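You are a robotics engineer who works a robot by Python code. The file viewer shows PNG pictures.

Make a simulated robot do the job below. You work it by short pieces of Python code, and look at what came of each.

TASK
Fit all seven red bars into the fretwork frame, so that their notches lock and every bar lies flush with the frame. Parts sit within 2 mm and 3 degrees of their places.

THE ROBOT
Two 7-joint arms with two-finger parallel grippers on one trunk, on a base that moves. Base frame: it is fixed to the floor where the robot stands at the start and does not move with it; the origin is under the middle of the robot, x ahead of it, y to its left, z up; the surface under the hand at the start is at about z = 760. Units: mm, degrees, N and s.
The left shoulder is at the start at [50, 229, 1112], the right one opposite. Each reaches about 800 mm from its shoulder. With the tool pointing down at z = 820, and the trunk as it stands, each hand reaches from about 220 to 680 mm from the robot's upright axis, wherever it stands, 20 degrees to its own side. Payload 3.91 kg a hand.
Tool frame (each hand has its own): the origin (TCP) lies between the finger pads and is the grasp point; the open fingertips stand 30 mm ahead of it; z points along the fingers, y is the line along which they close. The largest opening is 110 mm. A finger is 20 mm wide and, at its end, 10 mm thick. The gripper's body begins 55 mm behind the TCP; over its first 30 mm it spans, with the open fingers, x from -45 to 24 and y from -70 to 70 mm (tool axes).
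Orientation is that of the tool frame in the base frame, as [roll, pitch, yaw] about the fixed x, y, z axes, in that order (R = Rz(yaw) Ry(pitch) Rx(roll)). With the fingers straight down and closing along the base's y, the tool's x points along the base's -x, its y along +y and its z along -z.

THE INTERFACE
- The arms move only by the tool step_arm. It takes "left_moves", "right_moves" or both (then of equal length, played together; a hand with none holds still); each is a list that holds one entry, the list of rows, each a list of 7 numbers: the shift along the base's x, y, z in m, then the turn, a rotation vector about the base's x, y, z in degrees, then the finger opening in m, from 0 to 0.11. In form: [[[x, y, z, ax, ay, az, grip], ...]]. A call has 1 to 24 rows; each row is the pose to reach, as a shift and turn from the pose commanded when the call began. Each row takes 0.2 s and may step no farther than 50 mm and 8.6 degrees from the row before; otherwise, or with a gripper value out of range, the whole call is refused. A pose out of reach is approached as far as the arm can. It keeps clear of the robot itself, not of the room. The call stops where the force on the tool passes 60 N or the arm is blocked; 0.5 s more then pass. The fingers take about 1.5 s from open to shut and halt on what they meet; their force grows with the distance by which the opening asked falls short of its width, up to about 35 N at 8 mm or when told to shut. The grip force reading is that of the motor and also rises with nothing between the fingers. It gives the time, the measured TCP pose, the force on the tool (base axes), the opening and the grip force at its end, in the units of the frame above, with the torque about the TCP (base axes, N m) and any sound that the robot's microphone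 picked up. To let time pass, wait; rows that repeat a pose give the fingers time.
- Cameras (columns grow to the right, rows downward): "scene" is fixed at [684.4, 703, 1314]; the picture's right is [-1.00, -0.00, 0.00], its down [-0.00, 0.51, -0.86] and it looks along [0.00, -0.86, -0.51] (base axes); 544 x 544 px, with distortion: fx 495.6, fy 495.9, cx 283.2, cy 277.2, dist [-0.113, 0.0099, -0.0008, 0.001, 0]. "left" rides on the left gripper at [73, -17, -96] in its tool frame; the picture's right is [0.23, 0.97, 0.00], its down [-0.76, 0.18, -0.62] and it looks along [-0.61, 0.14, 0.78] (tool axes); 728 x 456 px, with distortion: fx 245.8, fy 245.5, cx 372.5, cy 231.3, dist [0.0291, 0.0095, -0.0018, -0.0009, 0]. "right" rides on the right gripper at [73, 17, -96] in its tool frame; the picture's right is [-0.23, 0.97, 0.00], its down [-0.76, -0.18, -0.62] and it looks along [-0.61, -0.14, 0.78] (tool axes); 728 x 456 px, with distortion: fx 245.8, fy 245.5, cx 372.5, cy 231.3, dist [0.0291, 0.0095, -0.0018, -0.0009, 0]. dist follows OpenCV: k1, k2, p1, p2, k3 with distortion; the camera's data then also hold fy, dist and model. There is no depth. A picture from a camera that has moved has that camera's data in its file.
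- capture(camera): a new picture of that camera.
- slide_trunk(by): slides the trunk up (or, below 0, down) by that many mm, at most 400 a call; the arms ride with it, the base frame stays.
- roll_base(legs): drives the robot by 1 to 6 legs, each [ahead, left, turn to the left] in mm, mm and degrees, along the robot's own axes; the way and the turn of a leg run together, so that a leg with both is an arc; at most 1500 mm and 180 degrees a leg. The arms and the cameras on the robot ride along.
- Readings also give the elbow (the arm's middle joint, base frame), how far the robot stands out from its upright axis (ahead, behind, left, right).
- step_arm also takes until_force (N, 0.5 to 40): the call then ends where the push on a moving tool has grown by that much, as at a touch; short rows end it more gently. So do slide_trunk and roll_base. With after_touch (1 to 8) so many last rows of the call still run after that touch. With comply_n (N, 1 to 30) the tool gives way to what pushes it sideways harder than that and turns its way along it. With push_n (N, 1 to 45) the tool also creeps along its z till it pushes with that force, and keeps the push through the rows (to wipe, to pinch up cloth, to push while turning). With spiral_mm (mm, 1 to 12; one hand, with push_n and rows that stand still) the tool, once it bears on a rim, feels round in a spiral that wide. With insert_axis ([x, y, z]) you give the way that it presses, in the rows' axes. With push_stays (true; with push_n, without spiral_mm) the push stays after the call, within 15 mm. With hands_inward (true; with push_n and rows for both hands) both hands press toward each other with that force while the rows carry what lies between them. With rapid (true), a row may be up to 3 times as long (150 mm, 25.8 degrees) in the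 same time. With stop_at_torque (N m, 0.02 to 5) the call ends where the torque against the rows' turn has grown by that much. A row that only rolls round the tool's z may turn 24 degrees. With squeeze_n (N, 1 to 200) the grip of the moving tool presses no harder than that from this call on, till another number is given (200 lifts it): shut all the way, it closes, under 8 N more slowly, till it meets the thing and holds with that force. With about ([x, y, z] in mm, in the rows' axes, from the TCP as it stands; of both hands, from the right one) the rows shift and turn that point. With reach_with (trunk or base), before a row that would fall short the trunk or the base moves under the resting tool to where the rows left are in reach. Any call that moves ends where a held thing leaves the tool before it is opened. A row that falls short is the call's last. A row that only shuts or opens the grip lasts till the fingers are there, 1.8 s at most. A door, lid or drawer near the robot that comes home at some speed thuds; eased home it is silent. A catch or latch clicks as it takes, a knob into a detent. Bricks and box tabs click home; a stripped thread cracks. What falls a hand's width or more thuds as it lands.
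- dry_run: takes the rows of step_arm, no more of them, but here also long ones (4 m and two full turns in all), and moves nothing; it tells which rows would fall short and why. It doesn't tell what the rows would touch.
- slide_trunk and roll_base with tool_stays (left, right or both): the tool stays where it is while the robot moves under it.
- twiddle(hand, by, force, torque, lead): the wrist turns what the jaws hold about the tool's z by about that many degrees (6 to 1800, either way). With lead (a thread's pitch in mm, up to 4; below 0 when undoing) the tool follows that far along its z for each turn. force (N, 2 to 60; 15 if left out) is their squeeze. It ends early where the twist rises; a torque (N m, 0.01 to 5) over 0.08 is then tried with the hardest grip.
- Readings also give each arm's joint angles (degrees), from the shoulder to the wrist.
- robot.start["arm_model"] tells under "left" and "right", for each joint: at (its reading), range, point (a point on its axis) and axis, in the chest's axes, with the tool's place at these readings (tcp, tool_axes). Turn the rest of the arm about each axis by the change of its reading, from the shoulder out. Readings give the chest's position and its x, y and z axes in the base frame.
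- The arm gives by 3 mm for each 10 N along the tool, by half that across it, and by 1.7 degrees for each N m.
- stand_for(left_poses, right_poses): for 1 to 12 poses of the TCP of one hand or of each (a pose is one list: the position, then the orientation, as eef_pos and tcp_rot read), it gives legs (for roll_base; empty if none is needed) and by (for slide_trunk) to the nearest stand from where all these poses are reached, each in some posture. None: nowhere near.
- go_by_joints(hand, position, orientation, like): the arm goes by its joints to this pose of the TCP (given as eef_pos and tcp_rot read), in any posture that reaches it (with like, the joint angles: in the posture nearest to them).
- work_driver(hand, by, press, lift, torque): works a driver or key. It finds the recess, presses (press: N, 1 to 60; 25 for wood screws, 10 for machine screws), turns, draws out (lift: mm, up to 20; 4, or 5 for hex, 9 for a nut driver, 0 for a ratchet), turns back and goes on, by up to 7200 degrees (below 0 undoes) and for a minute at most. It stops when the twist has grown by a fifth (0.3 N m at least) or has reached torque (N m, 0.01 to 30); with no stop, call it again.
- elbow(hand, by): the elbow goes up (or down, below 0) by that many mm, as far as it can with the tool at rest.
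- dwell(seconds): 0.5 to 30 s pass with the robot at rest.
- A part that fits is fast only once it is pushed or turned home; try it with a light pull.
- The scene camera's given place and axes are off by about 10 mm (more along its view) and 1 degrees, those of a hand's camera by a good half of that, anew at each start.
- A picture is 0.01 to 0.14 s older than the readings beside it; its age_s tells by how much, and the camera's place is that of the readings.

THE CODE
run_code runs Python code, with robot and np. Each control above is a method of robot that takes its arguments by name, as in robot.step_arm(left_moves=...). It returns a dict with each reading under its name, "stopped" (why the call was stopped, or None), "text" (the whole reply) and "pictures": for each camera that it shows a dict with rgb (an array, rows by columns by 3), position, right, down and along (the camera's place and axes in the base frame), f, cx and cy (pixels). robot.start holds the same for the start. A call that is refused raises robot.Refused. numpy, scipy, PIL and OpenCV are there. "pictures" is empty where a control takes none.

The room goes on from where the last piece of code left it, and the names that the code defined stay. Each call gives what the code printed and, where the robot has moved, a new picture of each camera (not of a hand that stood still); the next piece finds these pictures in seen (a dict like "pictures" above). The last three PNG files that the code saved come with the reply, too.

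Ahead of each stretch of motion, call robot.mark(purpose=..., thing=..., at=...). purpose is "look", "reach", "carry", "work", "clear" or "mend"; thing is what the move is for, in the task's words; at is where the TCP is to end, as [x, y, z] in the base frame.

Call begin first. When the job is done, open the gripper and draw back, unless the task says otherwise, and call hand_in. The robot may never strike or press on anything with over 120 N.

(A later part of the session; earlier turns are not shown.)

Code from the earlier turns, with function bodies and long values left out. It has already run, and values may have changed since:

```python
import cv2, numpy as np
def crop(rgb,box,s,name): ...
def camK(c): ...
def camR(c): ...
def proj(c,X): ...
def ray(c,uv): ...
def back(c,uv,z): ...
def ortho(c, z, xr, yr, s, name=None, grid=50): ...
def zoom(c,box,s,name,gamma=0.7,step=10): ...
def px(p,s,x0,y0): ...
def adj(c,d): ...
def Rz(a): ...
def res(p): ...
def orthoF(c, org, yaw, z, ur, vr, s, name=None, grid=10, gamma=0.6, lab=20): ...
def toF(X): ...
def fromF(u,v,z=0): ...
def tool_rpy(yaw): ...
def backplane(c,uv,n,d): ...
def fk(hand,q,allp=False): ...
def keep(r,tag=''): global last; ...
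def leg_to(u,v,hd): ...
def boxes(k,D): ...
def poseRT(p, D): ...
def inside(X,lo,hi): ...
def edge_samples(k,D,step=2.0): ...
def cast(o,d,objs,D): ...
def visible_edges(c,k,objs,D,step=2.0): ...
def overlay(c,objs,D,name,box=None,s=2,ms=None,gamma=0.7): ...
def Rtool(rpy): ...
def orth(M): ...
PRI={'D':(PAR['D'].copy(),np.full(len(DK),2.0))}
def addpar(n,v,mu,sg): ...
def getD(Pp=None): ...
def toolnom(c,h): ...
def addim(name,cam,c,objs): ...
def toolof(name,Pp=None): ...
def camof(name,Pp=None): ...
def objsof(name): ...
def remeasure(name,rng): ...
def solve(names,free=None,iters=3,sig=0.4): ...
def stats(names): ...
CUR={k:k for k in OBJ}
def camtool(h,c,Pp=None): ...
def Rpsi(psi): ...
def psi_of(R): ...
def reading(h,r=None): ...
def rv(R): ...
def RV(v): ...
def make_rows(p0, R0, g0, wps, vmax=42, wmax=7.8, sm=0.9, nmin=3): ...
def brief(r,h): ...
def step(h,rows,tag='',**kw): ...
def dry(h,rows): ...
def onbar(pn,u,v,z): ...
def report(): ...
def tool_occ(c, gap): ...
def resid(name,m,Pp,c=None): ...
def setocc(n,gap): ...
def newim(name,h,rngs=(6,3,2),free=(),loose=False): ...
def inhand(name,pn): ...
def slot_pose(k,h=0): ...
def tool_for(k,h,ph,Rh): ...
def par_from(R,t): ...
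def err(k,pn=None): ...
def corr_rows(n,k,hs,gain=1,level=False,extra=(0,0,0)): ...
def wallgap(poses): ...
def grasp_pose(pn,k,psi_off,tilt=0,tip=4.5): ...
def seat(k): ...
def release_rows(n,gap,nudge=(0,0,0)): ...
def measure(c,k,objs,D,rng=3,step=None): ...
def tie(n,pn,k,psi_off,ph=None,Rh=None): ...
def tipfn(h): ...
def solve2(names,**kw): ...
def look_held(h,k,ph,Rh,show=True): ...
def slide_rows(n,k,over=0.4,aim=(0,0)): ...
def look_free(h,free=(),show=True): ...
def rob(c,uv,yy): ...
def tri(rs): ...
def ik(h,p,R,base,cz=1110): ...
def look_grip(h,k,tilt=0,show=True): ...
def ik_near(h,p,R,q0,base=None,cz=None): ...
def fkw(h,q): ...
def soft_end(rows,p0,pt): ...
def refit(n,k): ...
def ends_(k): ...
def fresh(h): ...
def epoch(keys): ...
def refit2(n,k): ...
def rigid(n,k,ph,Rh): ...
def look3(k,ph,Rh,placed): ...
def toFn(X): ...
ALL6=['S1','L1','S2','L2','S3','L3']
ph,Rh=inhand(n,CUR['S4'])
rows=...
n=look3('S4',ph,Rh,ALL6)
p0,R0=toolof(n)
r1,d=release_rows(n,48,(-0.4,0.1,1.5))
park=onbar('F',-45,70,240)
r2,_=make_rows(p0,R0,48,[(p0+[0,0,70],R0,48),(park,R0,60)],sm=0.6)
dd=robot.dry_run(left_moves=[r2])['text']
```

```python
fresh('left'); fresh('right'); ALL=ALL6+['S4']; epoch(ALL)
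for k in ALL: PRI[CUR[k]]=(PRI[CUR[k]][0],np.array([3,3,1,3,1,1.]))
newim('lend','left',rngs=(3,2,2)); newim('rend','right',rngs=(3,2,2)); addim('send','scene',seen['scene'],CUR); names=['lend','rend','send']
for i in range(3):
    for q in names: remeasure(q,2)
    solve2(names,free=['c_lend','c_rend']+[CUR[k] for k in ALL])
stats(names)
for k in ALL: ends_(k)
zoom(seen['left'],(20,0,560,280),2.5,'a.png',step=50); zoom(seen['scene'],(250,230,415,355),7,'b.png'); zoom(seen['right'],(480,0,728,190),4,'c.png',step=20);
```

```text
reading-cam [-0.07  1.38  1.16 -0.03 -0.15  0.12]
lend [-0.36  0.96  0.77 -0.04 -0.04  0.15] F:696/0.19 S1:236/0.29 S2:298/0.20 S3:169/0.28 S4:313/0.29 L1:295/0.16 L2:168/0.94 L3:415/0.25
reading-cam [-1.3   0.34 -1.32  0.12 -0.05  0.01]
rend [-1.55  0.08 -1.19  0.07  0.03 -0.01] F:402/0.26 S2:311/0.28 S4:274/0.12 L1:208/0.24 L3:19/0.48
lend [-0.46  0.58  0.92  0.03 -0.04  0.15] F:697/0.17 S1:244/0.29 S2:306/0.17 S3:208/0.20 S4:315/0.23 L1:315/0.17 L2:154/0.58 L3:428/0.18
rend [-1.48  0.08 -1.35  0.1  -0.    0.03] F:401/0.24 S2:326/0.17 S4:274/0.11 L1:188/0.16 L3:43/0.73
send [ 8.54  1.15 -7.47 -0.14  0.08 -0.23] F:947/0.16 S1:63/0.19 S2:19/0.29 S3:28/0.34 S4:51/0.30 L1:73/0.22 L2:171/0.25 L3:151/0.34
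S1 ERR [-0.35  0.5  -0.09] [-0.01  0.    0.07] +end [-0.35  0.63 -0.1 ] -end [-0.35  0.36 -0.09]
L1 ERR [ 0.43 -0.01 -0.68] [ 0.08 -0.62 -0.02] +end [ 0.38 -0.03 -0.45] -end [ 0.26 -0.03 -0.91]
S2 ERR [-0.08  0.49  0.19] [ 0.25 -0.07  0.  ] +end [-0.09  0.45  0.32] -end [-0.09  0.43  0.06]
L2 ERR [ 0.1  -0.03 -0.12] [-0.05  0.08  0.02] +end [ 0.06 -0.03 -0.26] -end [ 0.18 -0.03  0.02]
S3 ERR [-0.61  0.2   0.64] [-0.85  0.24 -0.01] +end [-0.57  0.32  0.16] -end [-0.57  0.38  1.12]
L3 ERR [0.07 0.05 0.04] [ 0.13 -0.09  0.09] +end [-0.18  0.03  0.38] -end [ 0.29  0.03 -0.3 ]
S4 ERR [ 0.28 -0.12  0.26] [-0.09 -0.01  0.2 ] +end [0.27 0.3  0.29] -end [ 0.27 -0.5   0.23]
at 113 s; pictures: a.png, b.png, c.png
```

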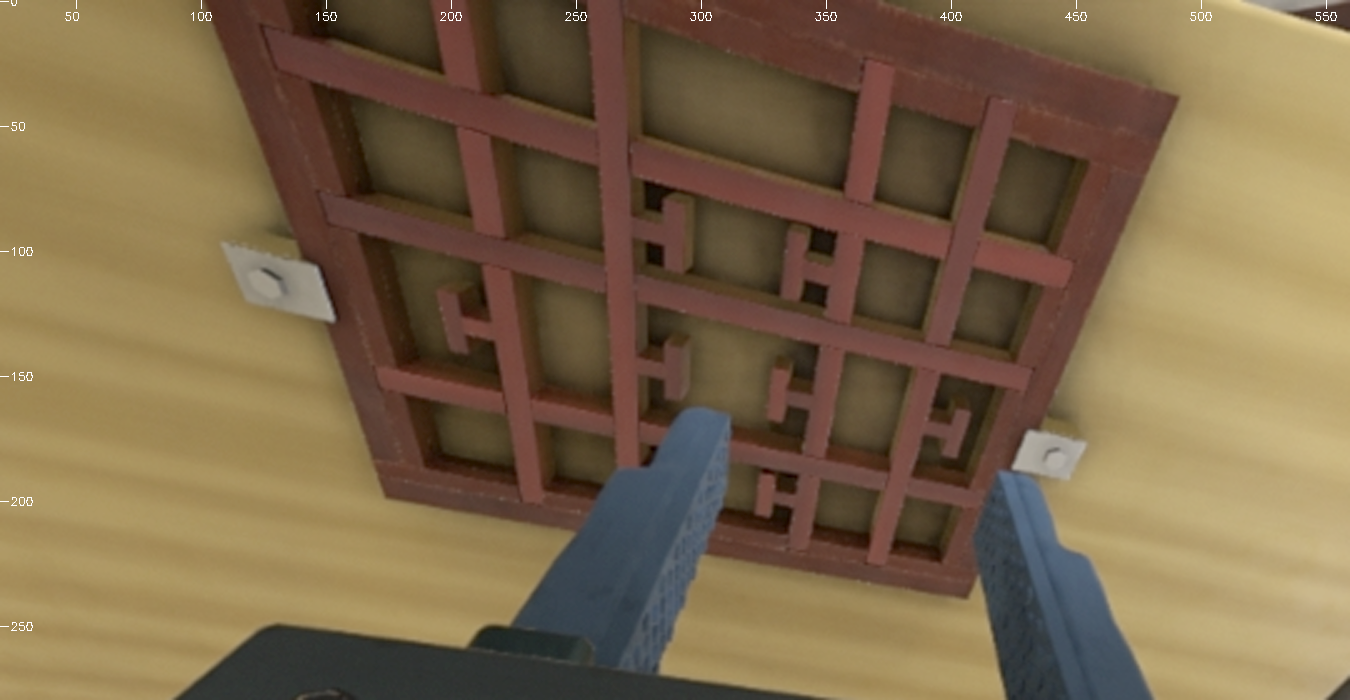

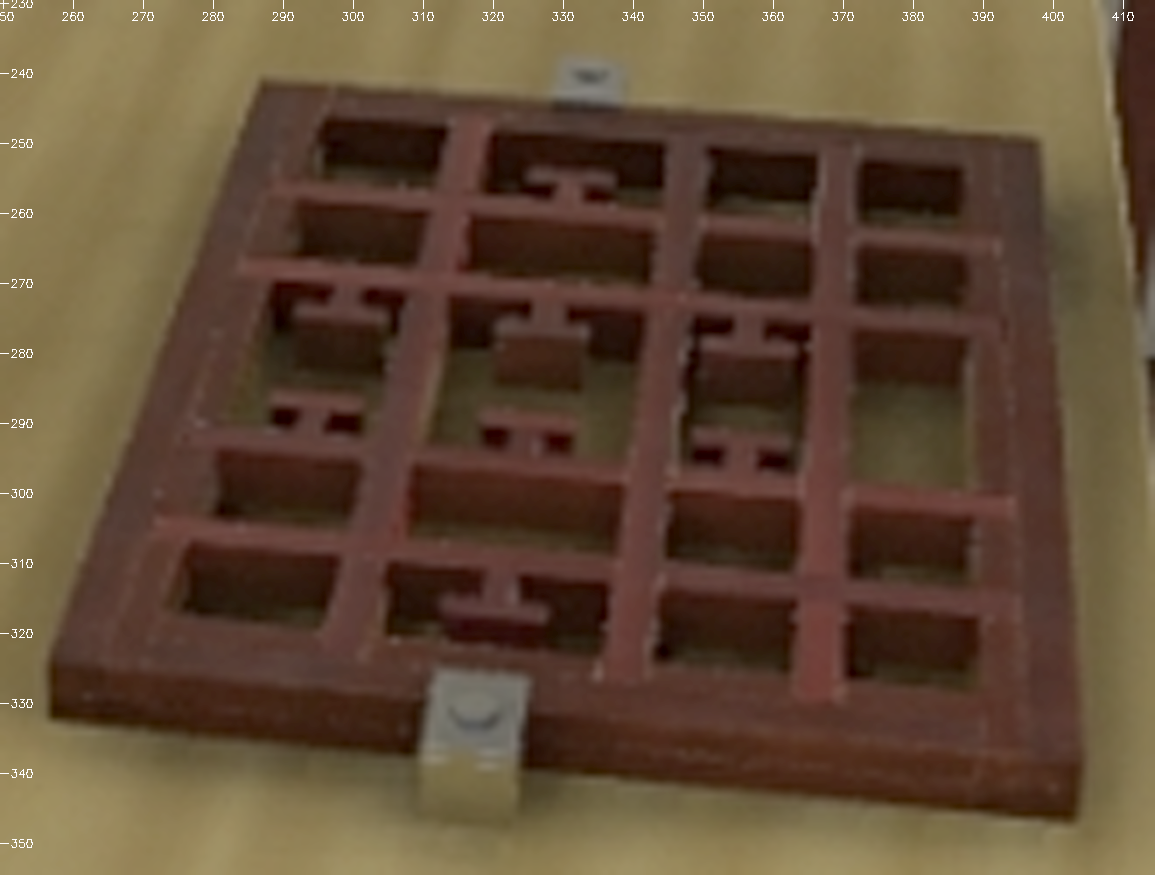

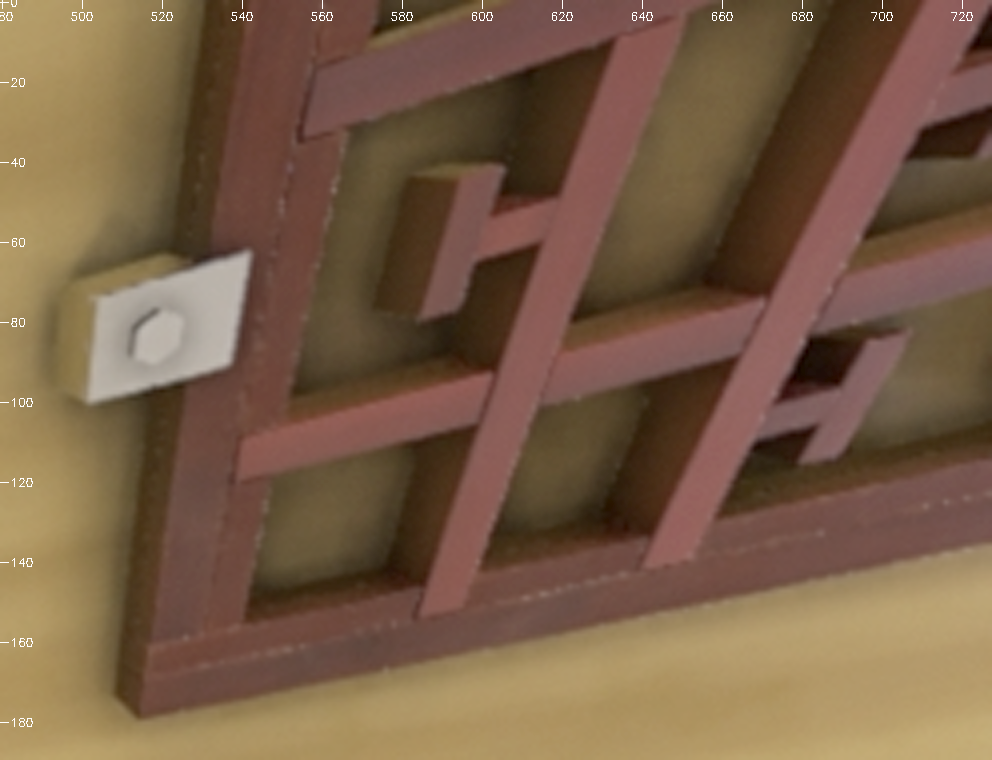

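Request:
hand_in()

```text
Handed in.
```

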